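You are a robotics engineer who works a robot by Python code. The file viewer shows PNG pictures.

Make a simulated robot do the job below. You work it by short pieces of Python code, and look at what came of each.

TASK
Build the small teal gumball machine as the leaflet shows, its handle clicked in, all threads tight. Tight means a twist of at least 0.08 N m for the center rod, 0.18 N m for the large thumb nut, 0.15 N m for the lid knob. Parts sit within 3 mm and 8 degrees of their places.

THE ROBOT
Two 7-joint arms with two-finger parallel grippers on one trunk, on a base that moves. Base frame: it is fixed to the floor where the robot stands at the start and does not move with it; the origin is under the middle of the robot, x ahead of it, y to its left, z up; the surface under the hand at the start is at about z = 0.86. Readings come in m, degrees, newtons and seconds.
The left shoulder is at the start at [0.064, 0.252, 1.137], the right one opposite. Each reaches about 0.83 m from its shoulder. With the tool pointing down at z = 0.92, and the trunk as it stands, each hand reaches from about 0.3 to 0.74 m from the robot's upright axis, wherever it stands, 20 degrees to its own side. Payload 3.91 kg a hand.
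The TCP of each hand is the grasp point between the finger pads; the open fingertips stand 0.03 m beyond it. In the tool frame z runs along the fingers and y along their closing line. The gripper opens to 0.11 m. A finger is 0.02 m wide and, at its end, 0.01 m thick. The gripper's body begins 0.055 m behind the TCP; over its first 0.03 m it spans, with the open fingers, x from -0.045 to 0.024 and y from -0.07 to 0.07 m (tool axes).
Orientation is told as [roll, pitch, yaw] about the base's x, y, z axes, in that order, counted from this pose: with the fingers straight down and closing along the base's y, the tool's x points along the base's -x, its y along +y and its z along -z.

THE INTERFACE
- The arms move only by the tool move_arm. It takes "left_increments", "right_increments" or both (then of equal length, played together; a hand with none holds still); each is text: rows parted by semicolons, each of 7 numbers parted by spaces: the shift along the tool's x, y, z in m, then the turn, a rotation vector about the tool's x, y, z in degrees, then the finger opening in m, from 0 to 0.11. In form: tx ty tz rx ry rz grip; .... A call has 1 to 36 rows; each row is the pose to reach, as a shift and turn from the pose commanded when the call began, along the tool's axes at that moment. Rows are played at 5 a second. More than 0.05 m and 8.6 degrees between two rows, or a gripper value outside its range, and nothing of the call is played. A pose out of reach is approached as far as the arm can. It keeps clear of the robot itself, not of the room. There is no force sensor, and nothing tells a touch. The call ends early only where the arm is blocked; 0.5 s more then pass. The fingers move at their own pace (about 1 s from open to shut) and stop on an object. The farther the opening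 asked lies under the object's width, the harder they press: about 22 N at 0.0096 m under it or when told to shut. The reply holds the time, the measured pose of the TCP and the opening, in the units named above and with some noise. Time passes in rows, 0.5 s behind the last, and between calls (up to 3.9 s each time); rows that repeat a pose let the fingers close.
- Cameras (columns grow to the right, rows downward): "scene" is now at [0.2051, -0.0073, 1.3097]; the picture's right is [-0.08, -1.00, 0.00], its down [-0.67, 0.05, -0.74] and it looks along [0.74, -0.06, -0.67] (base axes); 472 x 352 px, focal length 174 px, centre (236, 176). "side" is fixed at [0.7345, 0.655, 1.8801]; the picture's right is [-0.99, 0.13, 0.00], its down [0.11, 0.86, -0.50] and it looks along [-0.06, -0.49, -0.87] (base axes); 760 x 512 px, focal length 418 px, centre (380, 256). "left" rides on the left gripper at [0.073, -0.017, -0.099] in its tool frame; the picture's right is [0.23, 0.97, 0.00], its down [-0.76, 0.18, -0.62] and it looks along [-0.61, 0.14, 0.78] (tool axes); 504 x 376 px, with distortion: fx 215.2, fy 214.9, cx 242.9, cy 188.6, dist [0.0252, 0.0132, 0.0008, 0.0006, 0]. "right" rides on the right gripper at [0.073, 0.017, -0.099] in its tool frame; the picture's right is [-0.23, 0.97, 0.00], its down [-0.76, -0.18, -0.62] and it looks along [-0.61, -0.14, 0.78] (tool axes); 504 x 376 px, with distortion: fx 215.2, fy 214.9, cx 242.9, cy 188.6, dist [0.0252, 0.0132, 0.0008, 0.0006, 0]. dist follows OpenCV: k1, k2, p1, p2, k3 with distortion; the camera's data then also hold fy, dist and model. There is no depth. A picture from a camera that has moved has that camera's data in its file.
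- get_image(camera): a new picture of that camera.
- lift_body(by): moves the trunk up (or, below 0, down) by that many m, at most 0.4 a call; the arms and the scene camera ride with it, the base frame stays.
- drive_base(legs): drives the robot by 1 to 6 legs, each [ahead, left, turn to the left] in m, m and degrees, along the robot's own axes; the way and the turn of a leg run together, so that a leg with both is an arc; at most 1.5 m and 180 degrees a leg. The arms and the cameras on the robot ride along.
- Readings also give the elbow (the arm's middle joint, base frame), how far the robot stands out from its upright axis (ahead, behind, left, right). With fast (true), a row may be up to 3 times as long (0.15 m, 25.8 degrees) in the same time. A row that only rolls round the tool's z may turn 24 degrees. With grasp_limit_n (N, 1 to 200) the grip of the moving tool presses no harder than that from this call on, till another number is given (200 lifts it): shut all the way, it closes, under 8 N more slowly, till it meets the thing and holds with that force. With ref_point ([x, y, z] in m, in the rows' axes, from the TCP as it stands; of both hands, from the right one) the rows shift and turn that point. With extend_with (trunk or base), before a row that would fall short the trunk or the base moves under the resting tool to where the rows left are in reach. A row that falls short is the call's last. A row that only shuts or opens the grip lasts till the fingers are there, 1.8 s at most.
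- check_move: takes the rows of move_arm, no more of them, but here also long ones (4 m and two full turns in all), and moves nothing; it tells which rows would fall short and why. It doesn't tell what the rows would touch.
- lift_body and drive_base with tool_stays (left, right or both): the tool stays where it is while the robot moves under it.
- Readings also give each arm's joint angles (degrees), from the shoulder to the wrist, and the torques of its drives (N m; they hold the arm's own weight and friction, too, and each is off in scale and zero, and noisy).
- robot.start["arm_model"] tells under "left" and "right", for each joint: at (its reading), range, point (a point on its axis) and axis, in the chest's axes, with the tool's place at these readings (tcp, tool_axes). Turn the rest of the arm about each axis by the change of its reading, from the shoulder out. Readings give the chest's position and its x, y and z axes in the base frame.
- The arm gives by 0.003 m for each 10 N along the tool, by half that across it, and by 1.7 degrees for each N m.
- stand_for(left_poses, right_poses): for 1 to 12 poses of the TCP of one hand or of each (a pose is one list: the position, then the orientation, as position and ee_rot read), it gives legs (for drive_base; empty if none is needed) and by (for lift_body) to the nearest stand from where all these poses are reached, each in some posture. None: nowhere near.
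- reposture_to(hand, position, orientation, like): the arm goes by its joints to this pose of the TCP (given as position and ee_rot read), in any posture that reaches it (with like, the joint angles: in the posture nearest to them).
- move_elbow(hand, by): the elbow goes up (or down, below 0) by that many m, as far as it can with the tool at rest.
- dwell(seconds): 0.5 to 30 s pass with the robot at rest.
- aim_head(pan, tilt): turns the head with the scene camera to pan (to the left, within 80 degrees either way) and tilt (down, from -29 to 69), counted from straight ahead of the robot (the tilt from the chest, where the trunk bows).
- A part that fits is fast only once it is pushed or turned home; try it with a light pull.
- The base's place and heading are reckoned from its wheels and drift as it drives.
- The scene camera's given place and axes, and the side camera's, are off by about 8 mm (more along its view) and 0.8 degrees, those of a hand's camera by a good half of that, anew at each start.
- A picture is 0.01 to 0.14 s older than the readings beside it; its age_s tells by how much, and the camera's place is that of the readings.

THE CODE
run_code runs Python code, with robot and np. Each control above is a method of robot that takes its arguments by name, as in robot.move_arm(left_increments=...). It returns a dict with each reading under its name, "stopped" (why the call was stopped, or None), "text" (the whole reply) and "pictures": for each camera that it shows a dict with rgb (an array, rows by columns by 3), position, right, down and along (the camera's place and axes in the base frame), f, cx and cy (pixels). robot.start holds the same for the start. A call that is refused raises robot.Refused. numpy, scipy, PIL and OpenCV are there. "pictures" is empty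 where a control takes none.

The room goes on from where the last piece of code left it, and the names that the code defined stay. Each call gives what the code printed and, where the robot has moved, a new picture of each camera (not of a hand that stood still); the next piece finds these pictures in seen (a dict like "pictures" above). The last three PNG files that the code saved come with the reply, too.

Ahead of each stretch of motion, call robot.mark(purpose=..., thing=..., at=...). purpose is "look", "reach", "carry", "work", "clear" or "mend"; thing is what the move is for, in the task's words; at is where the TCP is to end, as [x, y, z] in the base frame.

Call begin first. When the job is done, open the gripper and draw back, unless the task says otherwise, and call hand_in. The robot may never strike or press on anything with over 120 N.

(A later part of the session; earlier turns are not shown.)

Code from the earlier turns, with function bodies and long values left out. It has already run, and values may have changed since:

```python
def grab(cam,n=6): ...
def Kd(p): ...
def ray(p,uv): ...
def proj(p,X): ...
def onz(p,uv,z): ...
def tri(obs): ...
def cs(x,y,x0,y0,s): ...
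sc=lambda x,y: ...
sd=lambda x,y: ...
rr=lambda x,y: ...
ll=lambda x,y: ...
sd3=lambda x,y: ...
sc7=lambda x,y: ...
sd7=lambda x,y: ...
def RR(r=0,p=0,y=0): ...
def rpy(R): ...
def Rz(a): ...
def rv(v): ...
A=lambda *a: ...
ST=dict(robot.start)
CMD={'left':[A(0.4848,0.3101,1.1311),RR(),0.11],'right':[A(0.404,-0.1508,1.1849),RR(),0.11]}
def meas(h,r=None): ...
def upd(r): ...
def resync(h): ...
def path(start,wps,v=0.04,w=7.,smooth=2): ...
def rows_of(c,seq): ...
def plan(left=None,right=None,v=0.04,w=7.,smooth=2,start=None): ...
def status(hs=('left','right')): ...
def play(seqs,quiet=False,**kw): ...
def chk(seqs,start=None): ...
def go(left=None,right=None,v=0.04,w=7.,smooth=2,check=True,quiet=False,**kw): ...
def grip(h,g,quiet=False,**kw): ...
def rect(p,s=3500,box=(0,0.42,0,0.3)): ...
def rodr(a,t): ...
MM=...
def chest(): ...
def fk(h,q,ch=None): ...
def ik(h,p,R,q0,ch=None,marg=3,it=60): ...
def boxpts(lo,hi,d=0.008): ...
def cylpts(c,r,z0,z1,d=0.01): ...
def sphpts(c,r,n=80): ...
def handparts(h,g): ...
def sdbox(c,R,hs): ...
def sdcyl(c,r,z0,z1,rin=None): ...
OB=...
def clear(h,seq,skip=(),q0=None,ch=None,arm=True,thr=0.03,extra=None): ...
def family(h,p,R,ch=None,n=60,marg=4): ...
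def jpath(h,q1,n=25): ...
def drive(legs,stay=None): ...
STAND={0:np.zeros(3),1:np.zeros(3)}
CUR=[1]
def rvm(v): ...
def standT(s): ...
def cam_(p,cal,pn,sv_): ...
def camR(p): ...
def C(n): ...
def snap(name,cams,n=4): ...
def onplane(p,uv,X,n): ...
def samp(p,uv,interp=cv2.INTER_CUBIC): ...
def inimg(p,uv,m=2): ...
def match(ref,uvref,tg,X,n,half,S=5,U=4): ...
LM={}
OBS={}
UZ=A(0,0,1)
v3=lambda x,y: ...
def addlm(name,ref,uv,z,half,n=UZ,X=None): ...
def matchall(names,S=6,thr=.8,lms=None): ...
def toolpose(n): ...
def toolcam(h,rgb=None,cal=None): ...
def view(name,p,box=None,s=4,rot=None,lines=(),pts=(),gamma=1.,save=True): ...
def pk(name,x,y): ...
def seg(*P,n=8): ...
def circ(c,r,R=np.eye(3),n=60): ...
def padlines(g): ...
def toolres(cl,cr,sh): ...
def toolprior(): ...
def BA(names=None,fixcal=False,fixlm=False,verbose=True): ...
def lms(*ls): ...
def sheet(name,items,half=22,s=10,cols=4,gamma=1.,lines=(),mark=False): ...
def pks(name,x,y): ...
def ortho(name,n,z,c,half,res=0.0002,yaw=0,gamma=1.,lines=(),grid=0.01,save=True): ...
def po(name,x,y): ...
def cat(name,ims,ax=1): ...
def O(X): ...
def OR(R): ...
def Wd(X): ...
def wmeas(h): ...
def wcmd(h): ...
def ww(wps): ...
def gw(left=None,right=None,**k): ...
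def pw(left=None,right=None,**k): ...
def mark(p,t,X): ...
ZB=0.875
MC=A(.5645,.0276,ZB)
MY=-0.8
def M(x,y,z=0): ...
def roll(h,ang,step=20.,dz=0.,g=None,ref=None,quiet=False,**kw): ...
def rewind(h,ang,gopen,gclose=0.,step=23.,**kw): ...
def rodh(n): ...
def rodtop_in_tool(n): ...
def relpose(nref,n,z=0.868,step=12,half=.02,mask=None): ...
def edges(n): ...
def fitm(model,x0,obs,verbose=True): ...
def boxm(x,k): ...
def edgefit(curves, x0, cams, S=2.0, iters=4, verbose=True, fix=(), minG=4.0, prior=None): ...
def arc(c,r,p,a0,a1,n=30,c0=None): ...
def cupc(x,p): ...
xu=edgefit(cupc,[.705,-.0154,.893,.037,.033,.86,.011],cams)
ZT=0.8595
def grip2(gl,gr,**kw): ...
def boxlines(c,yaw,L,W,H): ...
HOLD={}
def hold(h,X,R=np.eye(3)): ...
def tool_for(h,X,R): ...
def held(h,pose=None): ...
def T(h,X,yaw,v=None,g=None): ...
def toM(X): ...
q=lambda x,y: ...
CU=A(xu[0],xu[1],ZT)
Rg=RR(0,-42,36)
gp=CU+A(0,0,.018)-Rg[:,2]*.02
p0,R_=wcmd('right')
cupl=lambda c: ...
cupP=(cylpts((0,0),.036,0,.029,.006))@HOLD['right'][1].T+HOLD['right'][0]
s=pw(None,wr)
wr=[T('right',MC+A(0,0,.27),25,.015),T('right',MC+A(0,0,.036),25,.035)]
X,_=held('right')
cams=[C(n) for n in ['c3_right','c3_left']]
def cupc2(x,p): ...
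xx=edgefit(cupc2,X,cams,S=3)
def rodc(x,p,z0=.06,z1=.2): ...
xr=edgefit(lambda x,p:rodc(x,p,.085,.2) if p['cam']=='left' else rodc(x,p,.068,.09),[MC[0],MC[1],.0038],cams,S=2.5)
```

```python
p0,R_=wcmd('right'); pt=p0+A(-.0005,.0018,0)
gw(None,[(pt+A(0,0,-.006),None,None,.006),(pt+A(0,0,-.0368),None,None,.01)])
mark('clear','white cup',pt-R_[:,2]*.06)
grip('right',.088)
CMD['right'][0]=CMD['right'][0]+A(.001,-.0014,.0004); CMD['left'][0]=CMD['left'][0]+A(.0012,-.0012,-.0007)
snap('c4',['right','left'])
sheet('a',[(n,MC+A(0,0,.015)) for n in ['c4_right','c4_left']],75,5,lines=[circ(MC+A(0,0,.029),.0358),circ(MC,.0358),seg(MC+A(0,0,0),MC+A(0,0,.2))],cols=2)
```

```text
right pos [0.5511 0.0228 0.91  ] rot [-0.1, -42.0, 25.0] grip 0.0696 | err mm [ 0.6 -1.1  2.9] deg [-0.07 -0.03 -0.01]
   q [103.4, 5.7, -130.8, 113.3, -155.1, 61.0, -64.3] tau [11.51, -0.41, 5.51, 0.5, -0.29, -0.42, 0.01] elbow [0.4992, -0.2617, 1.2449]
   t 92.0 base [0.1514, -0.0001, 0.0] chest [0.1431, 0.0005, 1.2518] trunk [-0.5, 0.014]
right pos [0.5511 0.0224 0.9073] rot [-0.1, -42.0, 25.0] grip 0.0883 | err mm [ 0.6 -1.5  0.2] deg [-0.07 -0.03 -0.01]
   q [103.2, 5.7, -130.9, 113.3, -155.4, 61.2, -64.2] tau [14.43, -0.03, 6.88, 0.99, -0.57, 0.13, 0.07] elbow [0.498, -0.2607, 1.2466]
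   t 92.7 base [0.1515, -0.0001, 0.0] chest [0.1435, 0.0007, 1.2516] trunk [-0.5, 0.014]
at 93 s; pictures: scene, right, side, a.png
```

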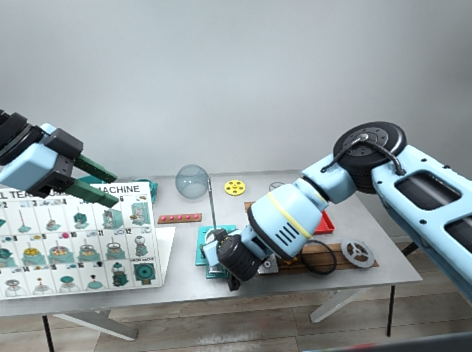

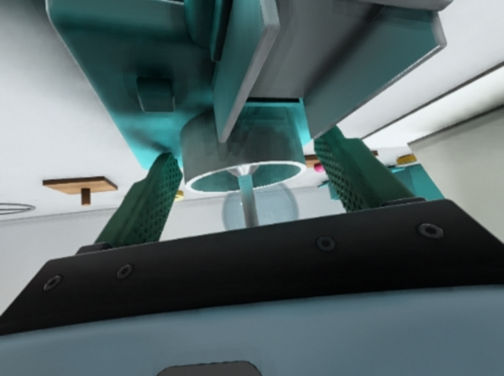

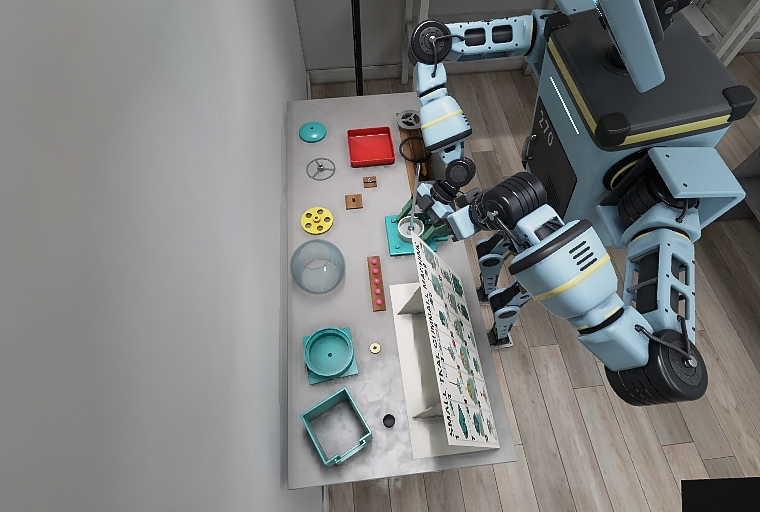

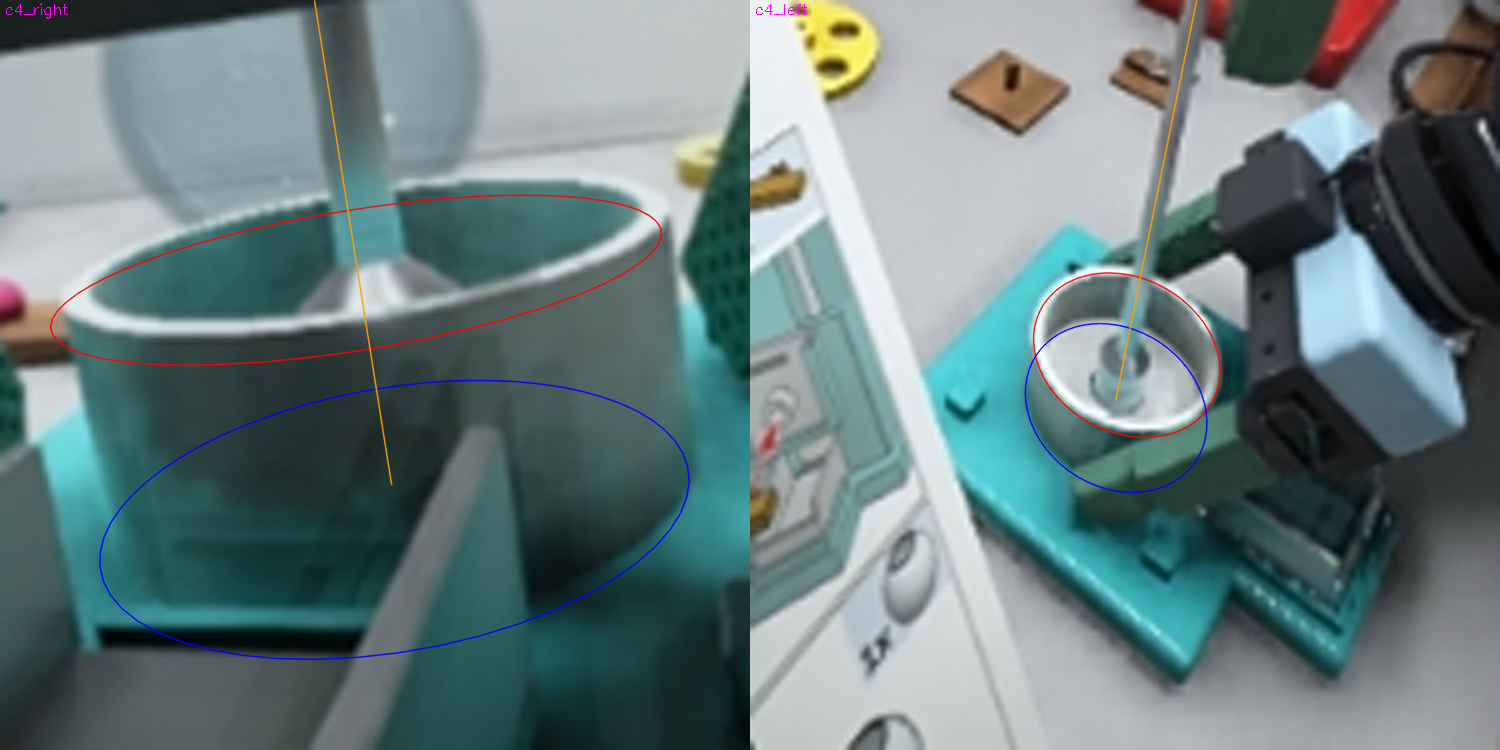

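```python
LM['cuphole']['off']=True; ZB=.8763; MC[2]=ZB
matchall(['b0_left','b0_scene','b0_right','c0_right','c2_right','c3_right','c3_left','c2_left'],3,.8); E=BA()
bd=A(.81,.517,.92)
view('a','c2_side',(290,378,385,473),9)
sheet('b',[(n,bd) for n in ['c0_right','c2_right','c3_right','a1_right','a0_scene','a9_right']],45,6,cols=3,gamma=.8)
```

```text
left [ 1.2  1.9 -5.1] [-0.01  0.03  0.64] +- [0.2 0.3 0.3] [0.06 0.06 0.05]
right [0.2 1.  8.3] [-0.71  0.01  0.  ] +- [0.1 0.3 0.3] [0.05 0.05 0.05]
scene [ 2.8  5.8 11.5] [ 0.83  0.32 -0.11] +- [0.7 0.9 0.6] [0.09 0.07 0.07]
side [5.9 0.1 9.5] [-0.41 -0.16 -0.58] +- [1.7 1.6 1.5] [0.09 0.09 0.09]
stand 1 [1.2 0.2] 0.07 +- [0.4 0.4]
{'b0_left': (7, 0.12), 'b0_right': (1, 0.86), 'b0_scene': (45, 0.1), 'c0_right': (2, 0.61), 'c2_right': (3, 0.13), 'c2_left': (7, 0.08), 'c3_right': (4, 0.66), 'c3_left': (8, 0.19)}
outl [('s0_left', 'lf31', 2.5), ('s0_right', 'ball4', 1.7), ('s0_side', 'lstand', 1.7), ('s0_side', 'ball5', 1.6), ('s0_side', 'tab_fl', 2.2), ('s1_right', 'ball4', 1.6), ('s1_scene', 'strip_l', 1.9), ('s2_left', 'tab_fl', 1.6)]
at 93 s; pictures: a.png, b.png
```

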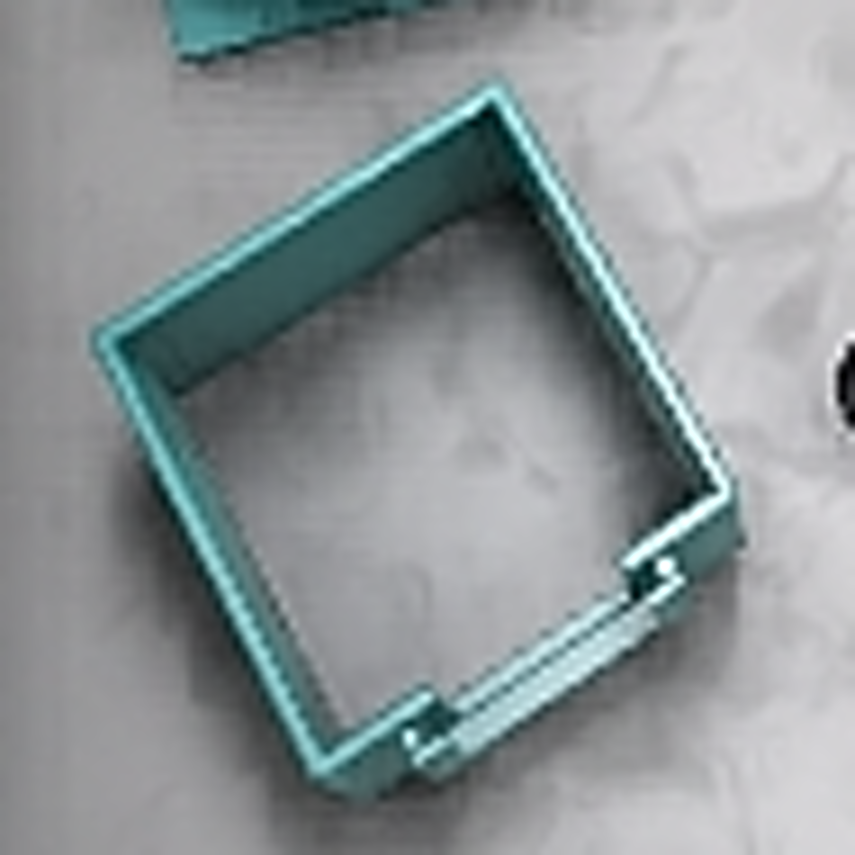

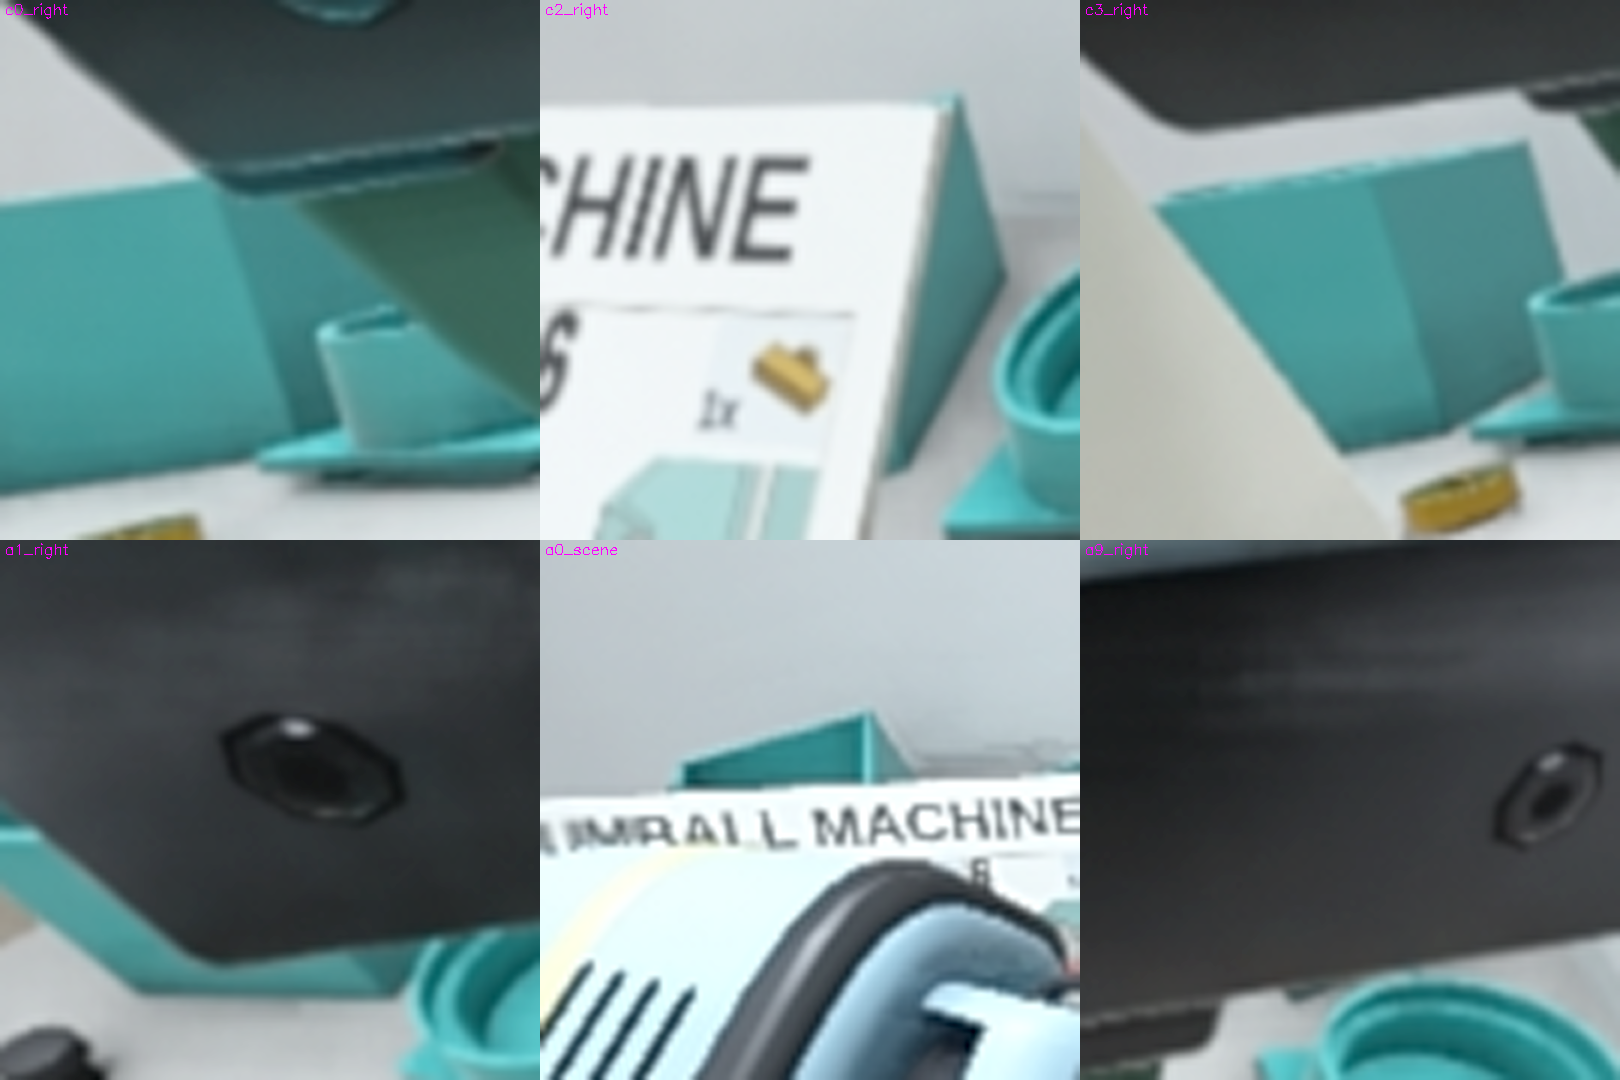

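```python
ob=[((1,-1,1),pk('a',497,77)),((1,1,1),pk('a',90,336)),((-1,1,1),pk('a',314,782)),((-1,-1,1),pk('a',735,492)),((-1,-1,0),pk('a',747,541)),((-1,1,0),pk('a',345,803)),
((1,-1,0),pks('b',296,462)),((1,1,1),pks('b',959,93)),((1,1,0),pks('b',1007,272)),((1,-1,0),pks('b',905,470)),((1,1,1),pks('b',1528,143)),((1,-1,1),pks('b',1368,177)),((-1,-1,1),pks('b',1150,200)),((-1,-1,0),pks('b',140,993)),((1,-1,0),pks('b',385,995)),((1,1,1),pks('b',873,711)),((-1,1,1),pks('b',680,763))]
xb=fitm(boxm,[.81,.517,-65,.108,.108,.1],ob)
BD=A(xb[0],xb[1],ZT); BDY=xb[2]; BH=xb[5]
OB['body']=sdbox(BD+A(0,0,BH/2),Rz(BDY),A(.055,.055,BH/2)); OB['hopper']=sdcyl((.8126,.35),.06,ZT,.91)
def chest_at(X,Y,hd):
    c,Cc=chest(); b=np.array(ST['robot x, y, heading']); Q=Rz(hd-b[2]); return Q@(c-A(b[0],b[1],0))+A(X,Y,0),Q@Cc
def best(h,p,R,ch,q0=None,n=25,show=3,skip=()):
    out=[]
    for q,pts in family(h,p,R,ch,n):
        if q[1]>95: continue
        t=np.linspace(0,1,14)[:,None]; Xs=np.r_[pts[3]+t*(pts[5]-pts[3]),pts[1]+t*(pts[3]-pts[1])]
        d=min(OB[k](Xs).min()-.055 for k in('leaflet','rod'))
        out.append((round(d*1e3),np.round(q),np.round(pts[3],2)))
    out.sort(key=lambda o:-o[0])
    for o in out[:show]+out[-1:]: print('  ',*o)
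    if not out: print('   none')
Rb=RR(0,-30,BDY); gb=BD+Rz(BDY)@A(0,-.053,BH-.006)
chB=chest_at(.17,.15,-20)
print('pick'); best('left',gb,Rb,chB)
print('lifted'); best('left',gb+A(0,0,.32),Rb,chB)
Rp=RR(0,-30,MY); gpb=M(0,-.053,BH-.006)
print('top'); best('left',gpb+A(0,0,.3),Rp,chB)
print('place'); best('left',gpb,Rp,chB)
```

```text
[  0.8032   0.5204 -64.8024   0.1075   0.109    0.0946] res [ 0.5  0.4  0.6  0.3  0.7  1.   1.2  0.4  1.5  0.9  0.1  0.4 30.   0.8  2.2  0.3  0.4]
pick
   17 [101.   6. 115.  86. 107.  88.  39.] [0.6  0.33 1.24]
   -12 [ 124.   80. -143.   86.  -53.   42.  119.] [0.45 0.66 1.26]
   -26 [ 67.  83. -76.  86. 113. -50. -55.] [0.44 0.67 1.22]
   -57 [  20.   49.   14.   86. -110.   90.  126.] [0.41 0.6  1.04]
lifted
   270 [165.  18. 136.  82.  38.  73.  76.] [0.45 0.44 1.52]
   222 [132.   2.  95.  82.  83. 107.  57.] [0.55 0.32 1.42]
   194 [ 166.   76. -137.   82.  -59.   86.  139.] [0.43 0.66 1.33]
   99 [ 79.  71. -25.  82. -85. 109. 147.] [0.49 0.63 1.23]
top
   235 [ 163.   -8. -128.   92.  -51.   63.  -88.] [0.4  0.26 1.53]
   233 [ 141.    2. -103.   92.  101.  -87.  103.] [0.5  0.28 1.46]
   231 [138.   3. -99.  92. -82.  90. -76.] [0.52 0.28 1.45]
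   178 [ 119.    3.  -79.   92.   80. -110.  104.] [0.56 0.26 1.36]
place
   50 [  34.  -19.  -41.   97.  -26. -110.   51.] [0.36 0.22 0.97]
   50 [  33.  -19.  -41.   97.  153.  110. -129.] [0.36 0.22 0.97]
   36 [ 128.  -19. -139.   97.  -93.   50.  -47.] [0.49 0.17 1.37]
   -22 [  71.    3.  -80.   97. -149.  108.  -80.] [0.54 0.27 1.09]
at 93 s; pictures: none, as the robot has not moved
```

```python
def swivel(h,p,R,q0,ch,marg=5):
    q,e,pts=ik(h,p,R,q0,ch,marg)
    if e>1e-3: return []
    out=[(q,pts)]; rg=MM[h]['rg']
    for sg in(1,-1):
        qq=q.copy(); prev=None
        for i in range(60):
            pp,RR_,pts,ax=fk(h,qq,ch); J=np.r_[np.cross(ax,pp-pts).T,0.2*ax.T]; nv=np.linalg.svd(J)[2][-1]
            nv=nv*sg*np.sign(nv[2]) if prev is None else nv*np.sign(nv@prev); prev=nv
            qn=qq+10*nv
            if (qn<rg[:,0]+marg).any() or (qn>rg[:,1]-marg).any(): break
            qq,e,pts=ik(h,p,R,qn,ch,marg)
            if e>1e-3: break
            out.append((qq,pts)) if sg==1 else out.insert(0,(qq,pts))
    return out
def armclear(pts,ks=('leaflet',)):
    t=np.linspace(0,1,14)[:,None]; Xs=np.r_[pts[3]+t*(pts[5]-pts[3]),pts[1]+t*(pts[3]-pts[1])]
    return min(OB[k](Xs).min()-.055 for k in ks)
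def scan(h,p,R,ch,seeds=None):
    seeds=seeds or ([[120,40,-110,90,70,-70,50],[130,50,-120,80,100,-50,0]] if h=='left' else [[110,20,-100,90,-80,80,-50],[110,20,-100,90,-80,80,80]])
    al=[]
    for s_ in seeds:
        al=swivel(h,p,R,s_,ch)
        if al: break
    if not al: return 'none'
    d=[armclear(o[1]) for o in al]; i=int(np.argmax(d)); return '%d mm q %s el %s'%(d[i]*1e3,np.round(al[i][0]),np.round(al[i][1][3],2))
gfar=BD+Rz(BDY)@A(0,.053,BH-.006)
for stn in [(.17,.15,-20),(.22,.2,-20),(.22,.3,-20),(.25,.2,-10),(.25,.3,-25),(.25,.15,-20)]:
    c_=chest_at(*stn); print(stn)
    for nm,p,R in [('near',gb,Rb),('far',gfar,Rb),('knob',A(.69,.517,.895),RR(0,15,0)),('nut',A(.70,.345,.892),RR(0,0,0))]: print('   ',nm,scan('left',p,R,c_))
p=C('c0_right'); view('a','c0_right',(0,150,200,220),6,True,lines=[seg((x,-.3,ZT),(x,.1,ZT)) for x in(.90,.92)]);
view('b','b0_scene',(160,160,380,200),6,lines=[seg((x,-.5,ZT),(x,.1,ZT)) for x in(.90,.92)]);
```

```text
(0.17, 0.15, -20)
    near -13 mm q [ 119.   81. -135.   86.  124.  -43.  -60.] el [0.45 0.66 1.25]
    far 45 mm q [ 107.   31.  141.   47. -106.  -70. -119.] el [0.59 0.46 1.25]
    knob -12 mm q [ 112.   68. -137.   83.  108.  -68.   26.] el [0.51 0.62 1.25]
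    nut -4 mm q [ 112.   52. -137.   98.   93.  -52.   62.] el [0.56 0.54 1.27]
(0.22, 0.2, -20)
    near -3 mm q [ 122.   86. -137.  103.  107.  -40.  -41.] el [0.48 0.73 1.24]
    far 49 mm q [ 116.   71. -138.   74.  138.  -44.  -69.] el [0.54 0.68 1.26]
    knob 0 mm q [ 113.   71. -137.   99.  101.  -66.   41.] el [0.54 0.68 1.25]
    nut 15 mm q [ 112.   48. -137.  108.   86.  -51.   78.] el [0.62 0.57 1.28]
(0.22, 0.3, -20)
    near 21 mm q [ 118.   73. -136.  109.   95.  -32.  -17.] el [0.54 0.79 1.26]
    far 83 mm q [ 115.   64. -136.   83.  129.  -35.  -51.] el [0.57 0.75 1.27]
    knob 24 mm q [ 113.   56. -138.  101.  105.  -60.   53.] el [0.6  0.71 1.27]
    nut 25 mm q [ 112.   29. -138.  100.   95.  -47.   84.] el [0.65 0.57 1.29]
(0.25, 0.2, -10)
    near 5 mm q [ 121.   69. -141.  101.  116.  -33.  -44.] el [0.49 0.72 1.27]
    far 52 mm q [ 112.   57. -136.   72.  144.  -42.  -71.] el [0.55 0.68 1.27]
    knob 8 mm q [ 113.   55. -139.   97.  106.  -62.   40.] el [0.55 0.67 1.27]
    nut 17 mm q [ 114.   32. -140.  104.   92.  -46.   76.] el [0.62 0.55 1.29]
(0.25, 0.3, -25)
    near 23 mm q [ 122.   87. -138.  119.   83.  -37.   -9.] el [0.54 0.81 1.24]
    far 92 mm q [ 119.   79. -136.   95.  112.  -37.  -39.] el [0.58 0.78 1.25]
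    knob 32 mm q [ 112.   69. -135.  112.   95.  -63.   61.] el [0.62 0.74 1.25]
    nut 38 mm q [ 114.   36. -140.  111.   86.  -47.   96.] el [0.69 0.57 1.29]
(0.25, 0.15, -20)
    near 21 mm q [-13. 112. -23. 104. 154. -23. -81.] el [0.52 0.65 1.34]
    far 37 mm q [ 117.   80. -136.   76.  133.  -48.  -71.] el [0.54 0.66 1.25]
    knob -7 mm q [ 118.   81. -140.  103.   96.  -69.   37.] el [0.53 0.67 1.25]
    nut 16 mm q [ 115.   58. -141.  116.   80.  -52.   78.] el [0.62 0.57 1.28]
at 93 s; pictures: a.png, b.png
```

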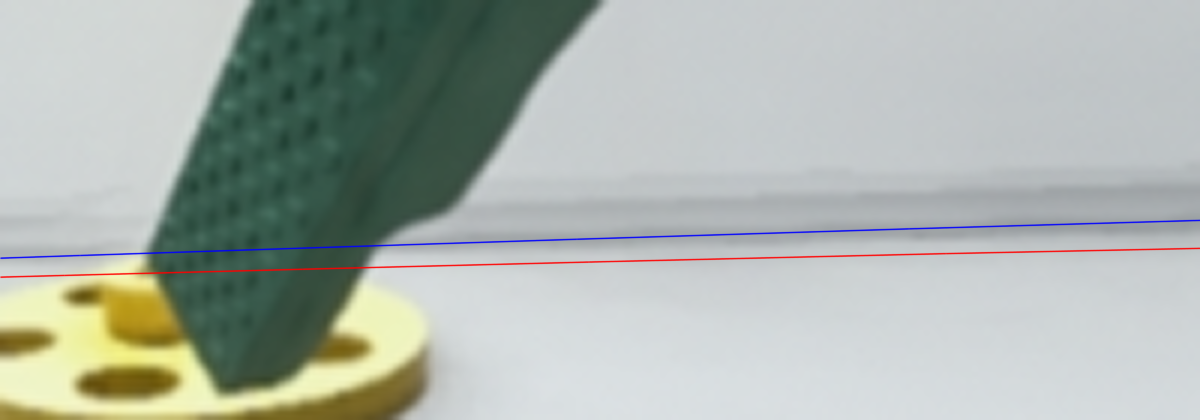

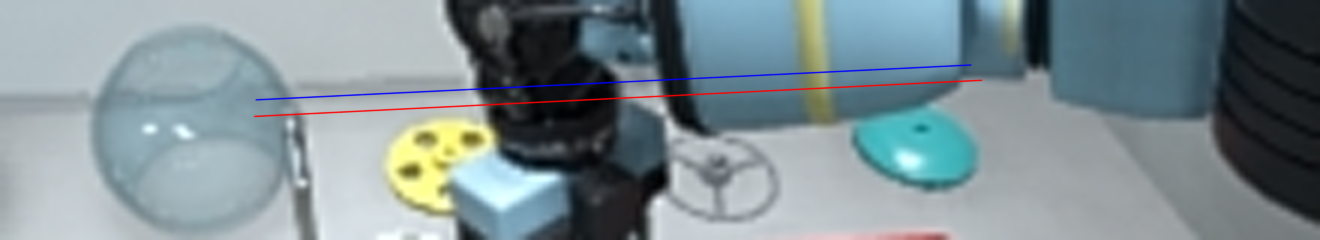

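```python
view('a','s1_scene',(20,230,400,345),4)
view('b','s1_right',(0,0,300,130),5,True)
sd_=C('c2_side')
print('wall-floor',onz(sd_,(311,84),0),onz(sd_,(325,505),0),onz(sd_,(309,70),0.1))
print('feet',onz(sd_,(490,292),0.02),onz(sd_,(500,340),0.02),'knees',onz(sd_,(513,245),.45),onz(sd_,(533,295),.45))
ps=C('s1_scene'); print('legs',onz(ps,(140,309),0),onz(ps,(305,294),0),onz(ps,(118,280),0))
for stn in [(.22,.25,0),(.22,.3,-10),(.2,.3,-20),(.2,.28,-30)]:
    c_=chest_at(*stn); print(stn,scan('left',gfar,Rb,c_))
```

```text
wall-floor [ 0.8976 -1.7576  0.    ] [0.9387 0.6721 0.    ] [ 0.8961 -1.7662  0.1   ]
feet [ 0.0928 -0.121   0.02  ] [0.1068 0.1191 0.02  ] knees [ 0.0991 -0.1303  0.45  ] [0.0847 0.0891 0.45  ]
legs [0.4606 0.5887 0.    ] [ 0.4546 -0.5275  0.    ] [0.6507 0.8055 0.    ]
(0.22, 0.25, 0) 34 mm q [ 105.   -4.  137.   48.  -96.  -68. -112.] el [0.57 0.5  1.25]
(0.22, 0.3, -10) 70 mm q [ 113.   -2.  141.   70.  -93.  -62. -122.] el [0.6  0.49 1.3 ]
(0.2, 0.3, -20) 76 mm q [ 115.   59. -139.   77.  139.  -36.  -58.] el [0.57 0.73 1.27]
(0.2, 0.28, -30) 71 mm q [ 120.   82. -136.   85.  121.  -41.  -51.] el [0.56 0.74 1.25]
at 93 s; pictures: a.png, b.png
```

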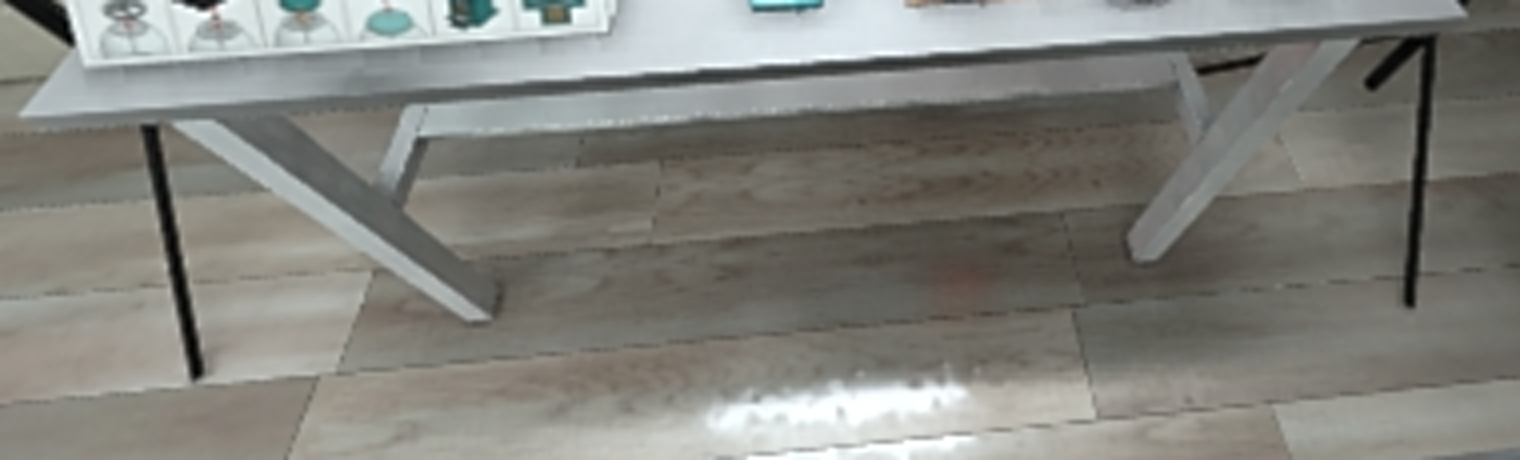

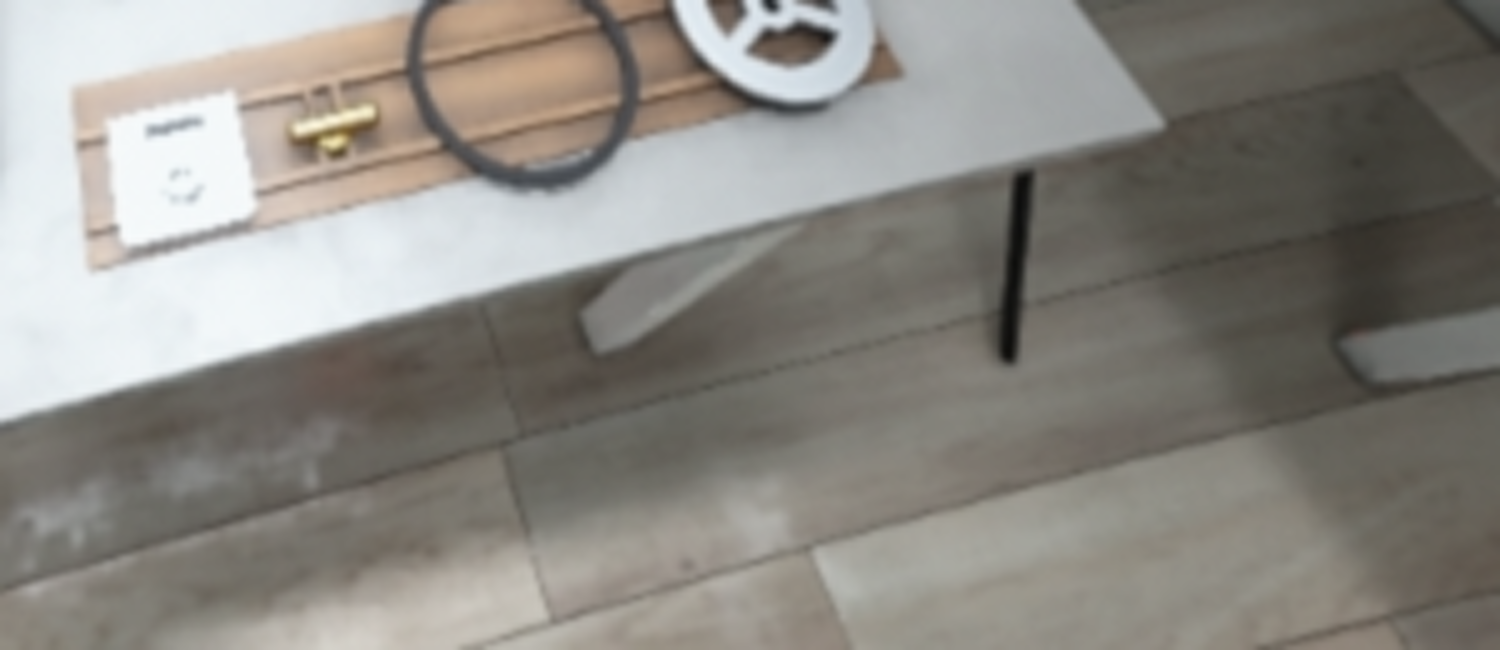

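```python
OB['cup']=sdcyl(MC,.036,ZB,ZB+.029); OB['wall']=lambda X:0.935-X[:,0]
def base_w():
    b=np.array(ST['robot x, y, heading']); return Wd(A(b[0],b[1],0)),b[2]+np.degrees(STAND[CUR[0]][2])
def pre(X,R,stn):
    b,hd=base_w(); Q=Rz(hd-stn[2]); return Q@(np.array(X)-A(stn[0],stn[1],0))+b,Q@R
def leg_to(stn):
    b,hd=base_w(); th=stn[2]-hd; d=Rz(-hd-th/2)@(A(stn[0],stn[1],0)-b)/np.sinc(th/360); return [round(float(d[0]),4),round(float(d[1]),4),round(float(th),2)]
def drive_to(stn,stay=None):
    l=leg_to(stn); k=max(STAND)+1; old=standT(STAND[CUR[0]]); STAND[k]=STAND[CUR[0]].copy(); CUR[0]=k
    gs={h:CMD[h][2] for h in CMD}; r=drive([l],stay); return r
def ride(h,stn,n=8,extra=None,skip=()):
    b,hd=base_w(); l=leg_to(stn); p,R=wcmd(h); rel=Rz(-hd)@(p-b); Rr_=Rz(-hd)@R; seq=[]
    for t in np.linspace(0,1,n):
        th=l[2]*t; bb=b+Rz(hd+th/2)@A(l[0]*t,l[1]*t,0)*np.sinc(th/360); seq.append((O(bb+Rz(hd+th)@rel),OR(Rz(hd+th)@Rr_),CMD[h][2]))
    clear(h,seq,arm=False,thr=.06,extra=extra,skip=skip)
SP=(.21,.30,-20)
hov=gfar+A(-.03,.03,.25)
pl,Rl=pre(hov,RR(0,-15,BDY),SP); print(pl,rpy(Rl),leg_to(SP))
p0,R_=wcmd('right')
wr=[(p0-R_[:,2]*.05+A(0,0,.02),R_,.088,.03),(A(.47,-.08,1.02),RR(0,-30,15),.085),(A(.46,-.27,1.07),RR(0,-5,5),.085)]
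wl=[(pl,Rl,.04)]
s=pw(wl,wr); clear('left',s['left'],thr=.06); clear('right',s['right']); print(chk(s))
mark('clear','white cup',wr[-1][0])
gw(wl,wr)
ride('left',SP); ride('right',SP)
snap('d0',['left','right','scene'])
```

```text
[0.6332 0.4657 1.1981] [  0.     -15.     -44.7288] [0.0044, 0.3073, -20.07]
left 13 rows; near: {'finger-leaflet': (39, 10)} q [109.  68. -78.  84.  98. -97. -27.]
right 13 rows; near: {'ik-err': (-4, 10), 'finger-cup': (7, 0), 'finger-base': (10, 0), 'finger-chute': (13, 0), 'body-rod': (16, 0), 'finger-table': (25, 0)} q [ 150.   58. -144.  139.  -85.   64. -115.]
right hand would fall short: row 9 (row 9: joint 4 at its end (1 is at the shoulder); short by 0.038 m and 5.0 degrees; another posture of the arm reaches the last pose; with extend_with the robot looks for a place from which the rows are in reach)
Traceback (most recent call last):
  File "code50", line 25, in <module>
    gw(wl,wr)
    ~~^^^^^^^
  File "code18", line 9, in gw
    def gw(left=None,right=None,**k): return go(ww(left),ww(right),**k)
                                             ~~^^^^^^^^^^^^^^^^^^^^^^^^
  File "code5", line 74, in go
    if 'every row is in reach' not in t: raise RuntimeError('check: '+t)
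                                         ^^^^^^^^^^^^^^^^^^^^^^^^^^^^^^^
RuntimeError: check: right hand would fall short: row 9 (row 9: joint 4 at its end (1 is at the shoulder); short by 0.038 m and 5.0 degrees; another posture of the arm reaches the last pose; with extend_with the robot looks for a place from which the rows are in reach)
at 93 s; pictures: scene, side
```

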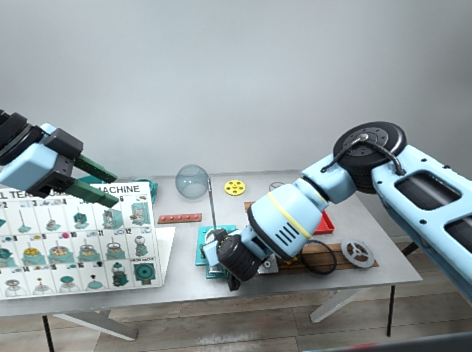

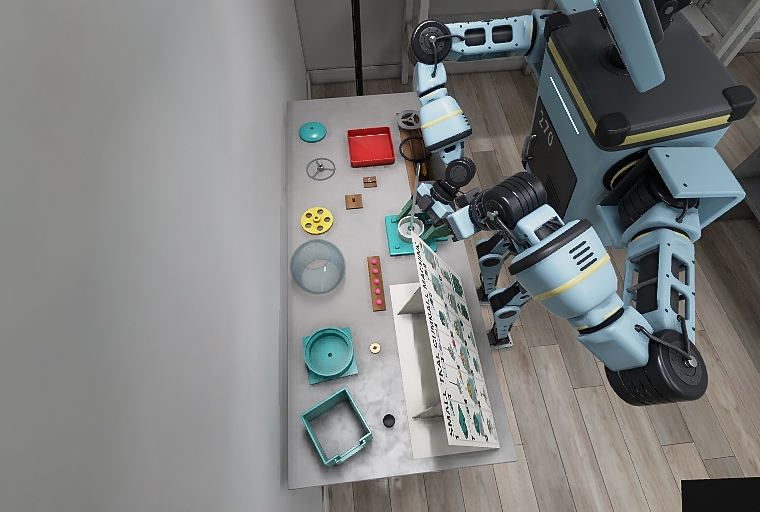

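```python
wr=[(p0-R_[:,2]*.05+A(0,0,.02),R_,.088,.03),(A(.50,-.08,.99),RR(0,-22,20),.085),(A(.52,-.26,1.0),RR(0,8,20),.085)]
s=pw(wl,wr); clear('right',s['right']); print(chk(s))
gw(wl,wr)
ride('left',SP); ride('right',SP)
snap('d0',['left','right','scene'])
```

```text
right 12 rows; near: {'finger-cup': (7, 0), 'finger-base': (10, 0), 'finger-chute': (13, 0), 'body-rod': (16, 0), 'finger-table': (26, 0)} q [ 133.   41. -144.  117.  -73.   59. -142.]
every row is in reach
left pos [0.6323 0.4666 1.1986] rot [-0.1, -14.8, -44.8] grip 0.0404 | err mm [-0.2  1.2  0.5] deg [ 0.07  0.21 -0.02]
   q [109.2, 68.2, -77.5, 83.8, 98.2, -97.3, -27.0] tau [15.38, -2.23, 6.5, 0.03, -0.01, 0.25, -0.11] elbow [0.3128, 0.5485, 1.2768]
right pos [ 0.5173 -0.2612  1.0014] rot [0.0, 7.9, 19.7] grip 0.0861 | err mm [-1.1 -1.   1.4] deg [ 0.03 -0.09 -0.23]
   q [120.0, 50.6, -124.3, 118.0, -82.3, 73.3, -138.1] tau [12.67, -3.23, 7.43, -0.23, -0.04, 0.01, 0.07] elbow [0.3895, -0.4939, 1.3055]
   t 95.6 base [0.1514, -0.0001, 0.0] chest [0.1447, -0.0001, 1.2507] trunk [-0.5, 0.014]
left 8 rows; near: {'finger-leaflet': (40, 0), 'body-wall': (47, 7)} q [109.  68. -78.  84.  98. -97. -27.]
right 8 rows; near: {} q [ 120.   51. -124.  118.  -82.   73. -138.]
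at 96 s; pictures: scene, right, left, side
```

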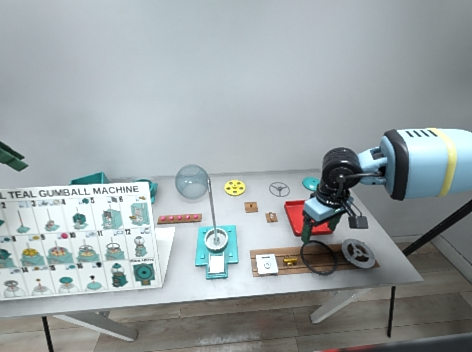

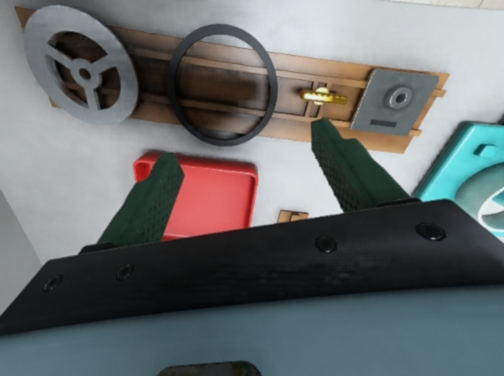

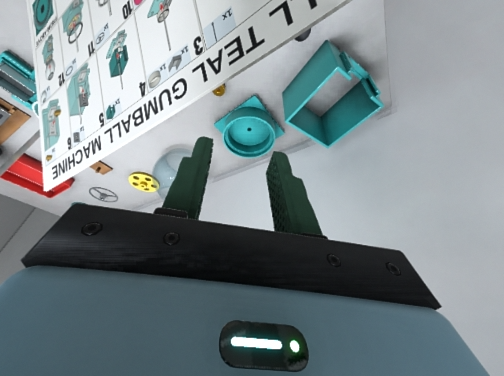

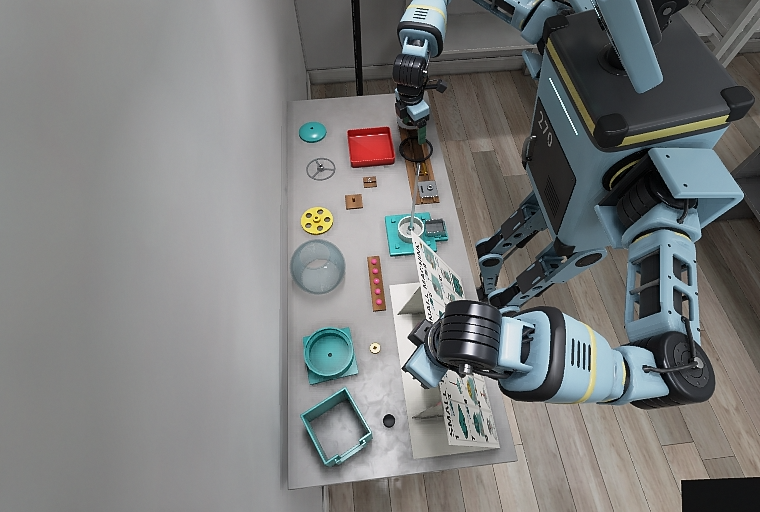

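```python
mark('reach','body',gfar)
drive_to(SP)
snap('d1',['left','right','scene'])
def reloc(ns,S=7):
    k=matchall(ns,S,.78); 
    old={s:v.copy() for s,v in STAND.items()}; BA(ns,True,True,False); matchall(ns,3,.8); BA(ns,True,True)
addlm('nut','d0_left',proj(C('d0_left'),A(.70,.345,.866)),.866,.02); OBS.pop(('d0_left','nut')); LM.pop('nut')
reloc(['d1_left','d1_right','d1_scene'])
bl=boxlines(BD,BDY,.109,.109,BH)
sheet('a',[(n,BD+A(0,0,.05)) for n in ['d0_left','d1_left']],85,5,cols=2,lines=bl)
```

```text
drive None
left pos [0.8191 0.5663 1.1977] rot [0.0, -14.9, -64.8] grip 0.0404 | err mm [0. 0. 0.] deg [0. 0. 0.]
   q [109.2, 68.1, -77.5, 83.9, 98.1, -97.2, -26.9] tau [15.33, -2.57, 6.65, -0.05, 0.09, 0.16, -0.17] elbow [0.5488, 0.7568, 1.2739]
right pos [ 0.4629 -0.0755  1.0004] rot [-0.1, 7.9, -0.4] grip 0.0861 | err mm [0. 0. 0.] deg [0. 0. 0.]
   q [120.1, 50.6, -124.3, 118.2, -82.4, 73.3, -137.9] tau [12.88, -2.51, 7.4, -0.25, 0.06, -0.01, 0.04] elbow [0.2609, -0.2506, 1.3078]
   t 99.2 base [0.2005, 0.2967, -19.9] chest [0.2026, 0.2966, 1.2497] trunk [-0.499, 0.015]
stand 2 [1.6 3.2] -0.01 +- [0.5 0.5]
{'d1_left': (7, 0.48), 'd1_right': (5, 0.3), 'd1_scene': (39, 0.08)}
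outl [('d1_left', 'strip_r', 1.9), ('d1_right', 'rs_nl', 1.5), ('d1_right', 'rs_nr', 3.4)]
at 99 s; pictures: scene, right, left, side, a.png
```

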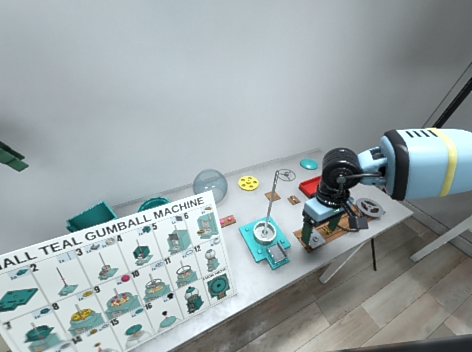

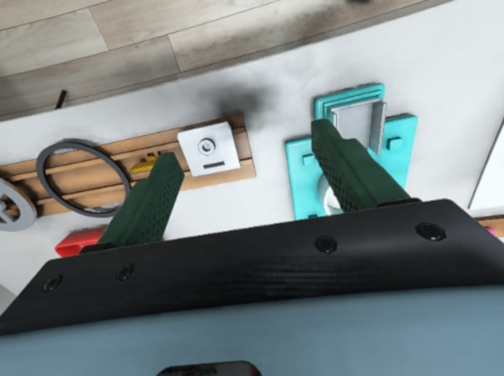

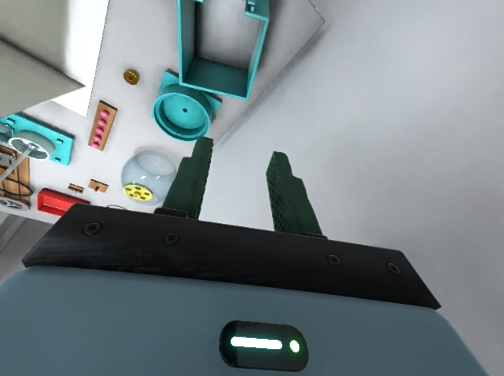

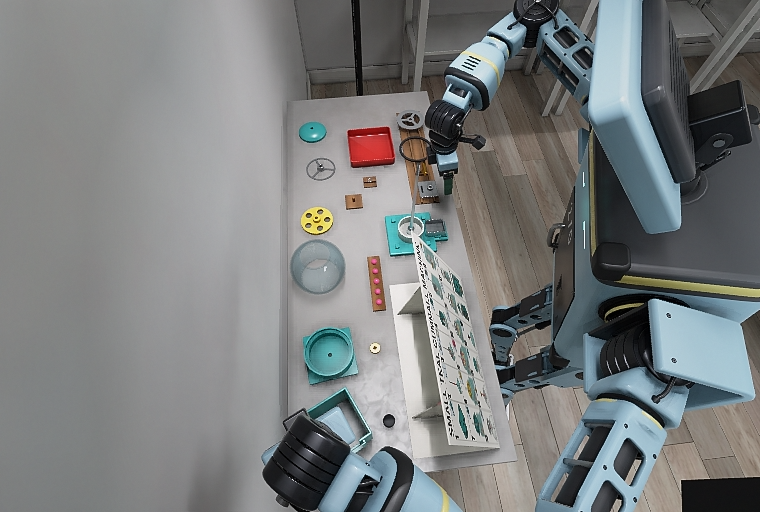

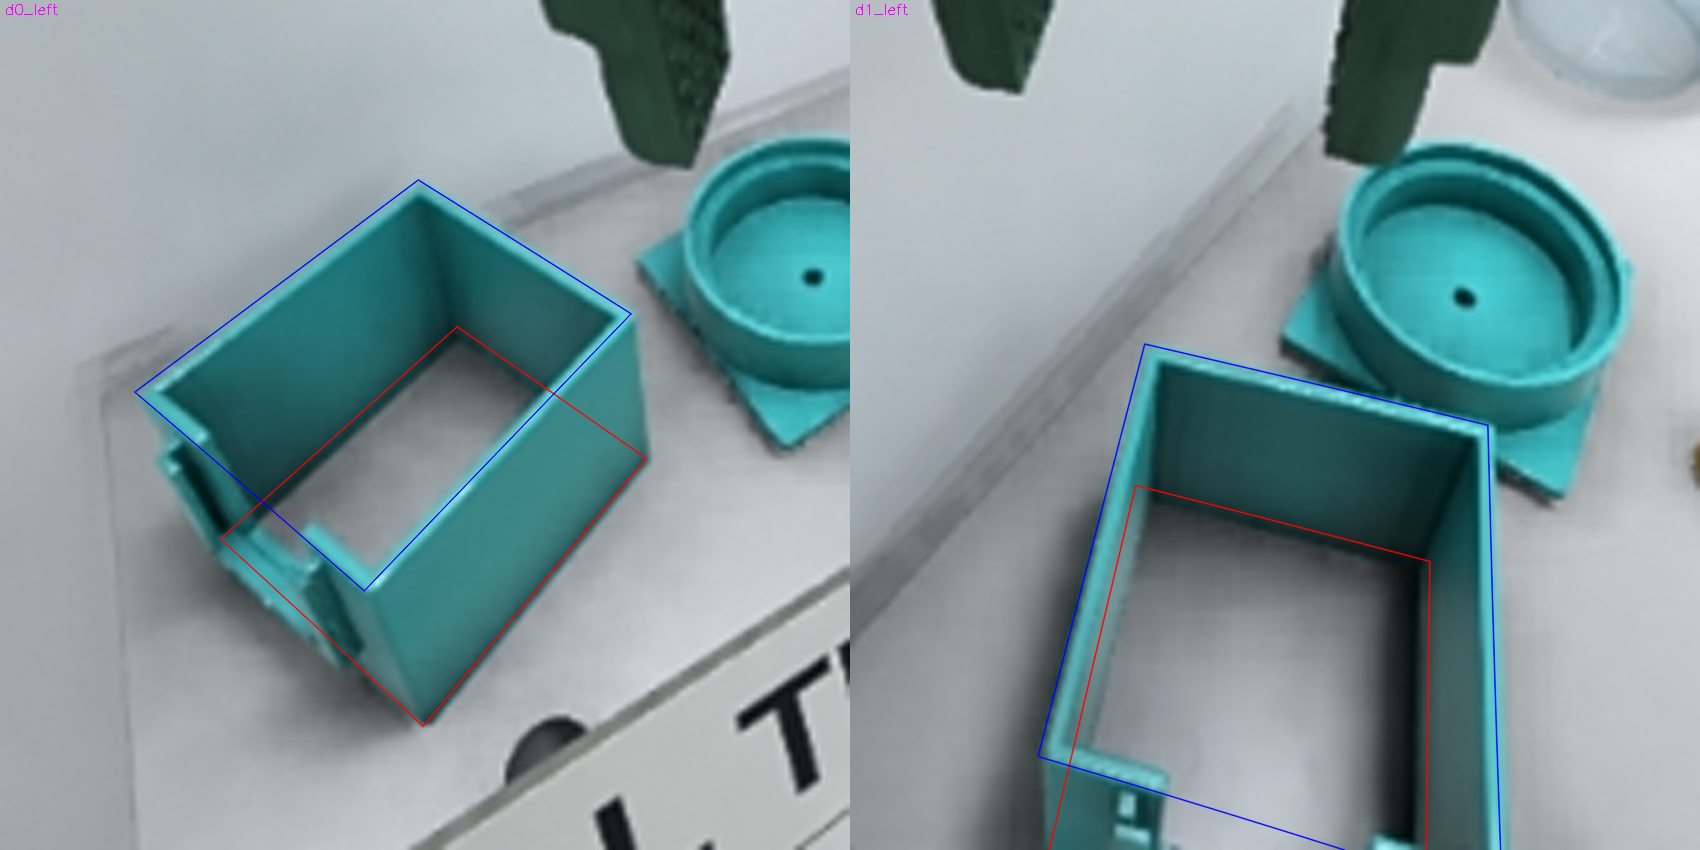

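```python
def bodyc(x,p):
    f=lambda a,b,z:A(x[0],x[1],z)+Rz(x[2])@A(a,b,0); o=x[3]; i=x[4]; zt=x[5]; L=[]
    for h in(o,i):
        L+=[seg(f(h,-.04,zt),f(h,.04,zt),n=20),seg(f(-.04,h,zt),f(.04,h,zt),n=20),seg(f(-.04,-h,zt),f(.04,-h,zt),n=20),seg(f(-h,.034,zt),f(-h,.046,zt),n=4),seg(f(-h,-.034,zt),f(-h,-.046,zt),n=4)]
    return L
xb2=edgefit(bodyc,[BD[0],BD[1],BDY,.0545,.0505,ZT+BH],[C(n) for n in['d0_left','d1_left','c2_side']],S=1.5)
BD=A(xb2[0],xb2[1],ZT); BDY=xb2[2]; BH=xb2[5]-ZT; BW=(xb2[3]+xb2[4])/2
Rb=RR(0,-30,BDY); gfar=BD+Rz(BDY)@A(-.002,BW,BH-.006)
wl=[(gfar+A(0,0,.05)-Rb[:,2]*.02,Rb,.035,.04),(gfar,Rb,.03,.02)]
s=pw(wl); clear('left',s['left'],thr=.08); print(chk(s))
```

```text
[  0.8022   0.5197 -64.6789   0.0546   0.0506   0.9529] n 362 med 0.17
left 11 rows; near: {'finger-body': (-29, 9), 'body-wall': (26, 10), 'body-body': (28, 10), 'cam-body': (53, 10), 'finger-wall': (53, 10), 'finger-table': (56, 10), 'fore-leaflet': (64, 10), 'wrist-wall': (71, 10), 'fore-wall': (72, 10), 'wrist-body': (77, 10)} q [ 80.  69. -85.  81. 105. -51. -42.]
every row is in reach
at 99 s; pictures: scene, side
```

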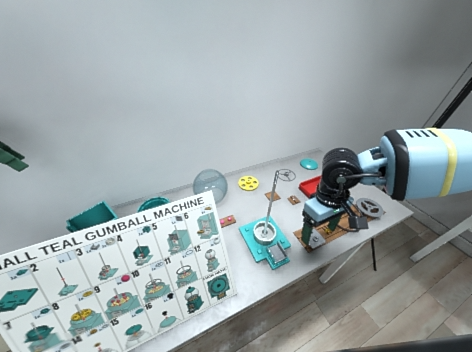

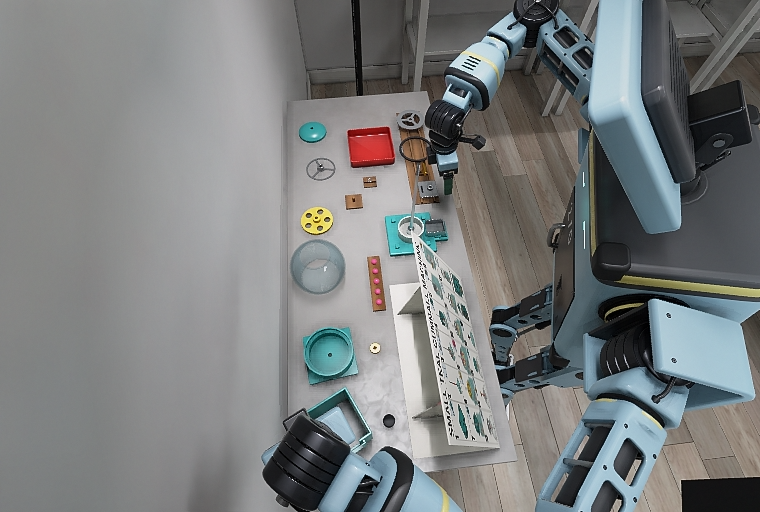

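```python
gw(wl[:1])
snap('d2',['left'])
xb3=edgefit(bodyc,xb2,[C('d2_left')],S=4,fix=(3,4,5))
view('a','d2_left',(20,0,420,260),3,True,lines=bodyc(xb3,None)[:3]+boxlines(A(xb3[0],xb3[1],ZT),xb3[2],.1092,.1092,BH));
```

```text
left pos [0.8437 0.5508 1.0151] rot [0.0, -29.9, -64.5] grip 0.0356 | err mm [0.7 0.9 0.9] deg [0.09 0.04 0.17]
   q [85.6, 72.4, -81.9, 84.8, 104.2, -58.7, -38.3] tau [15.28, 3.07, 7.3, 0.46, 0.14, 0.22, -0.1] elbow [0.5284, 0.7733, 1.219]
   t 101.2 base [0.2006, 0.2968, -19.9] chest [0.2012, 0.2975, 1.2498] trunk [-0.499, 0.015]
[  0.8024   0.5173 -64.5143   0.0546   0.0506   0.9529] n 75 med 0.25
at 101 s; pictures: scene, left, side, a.png
```

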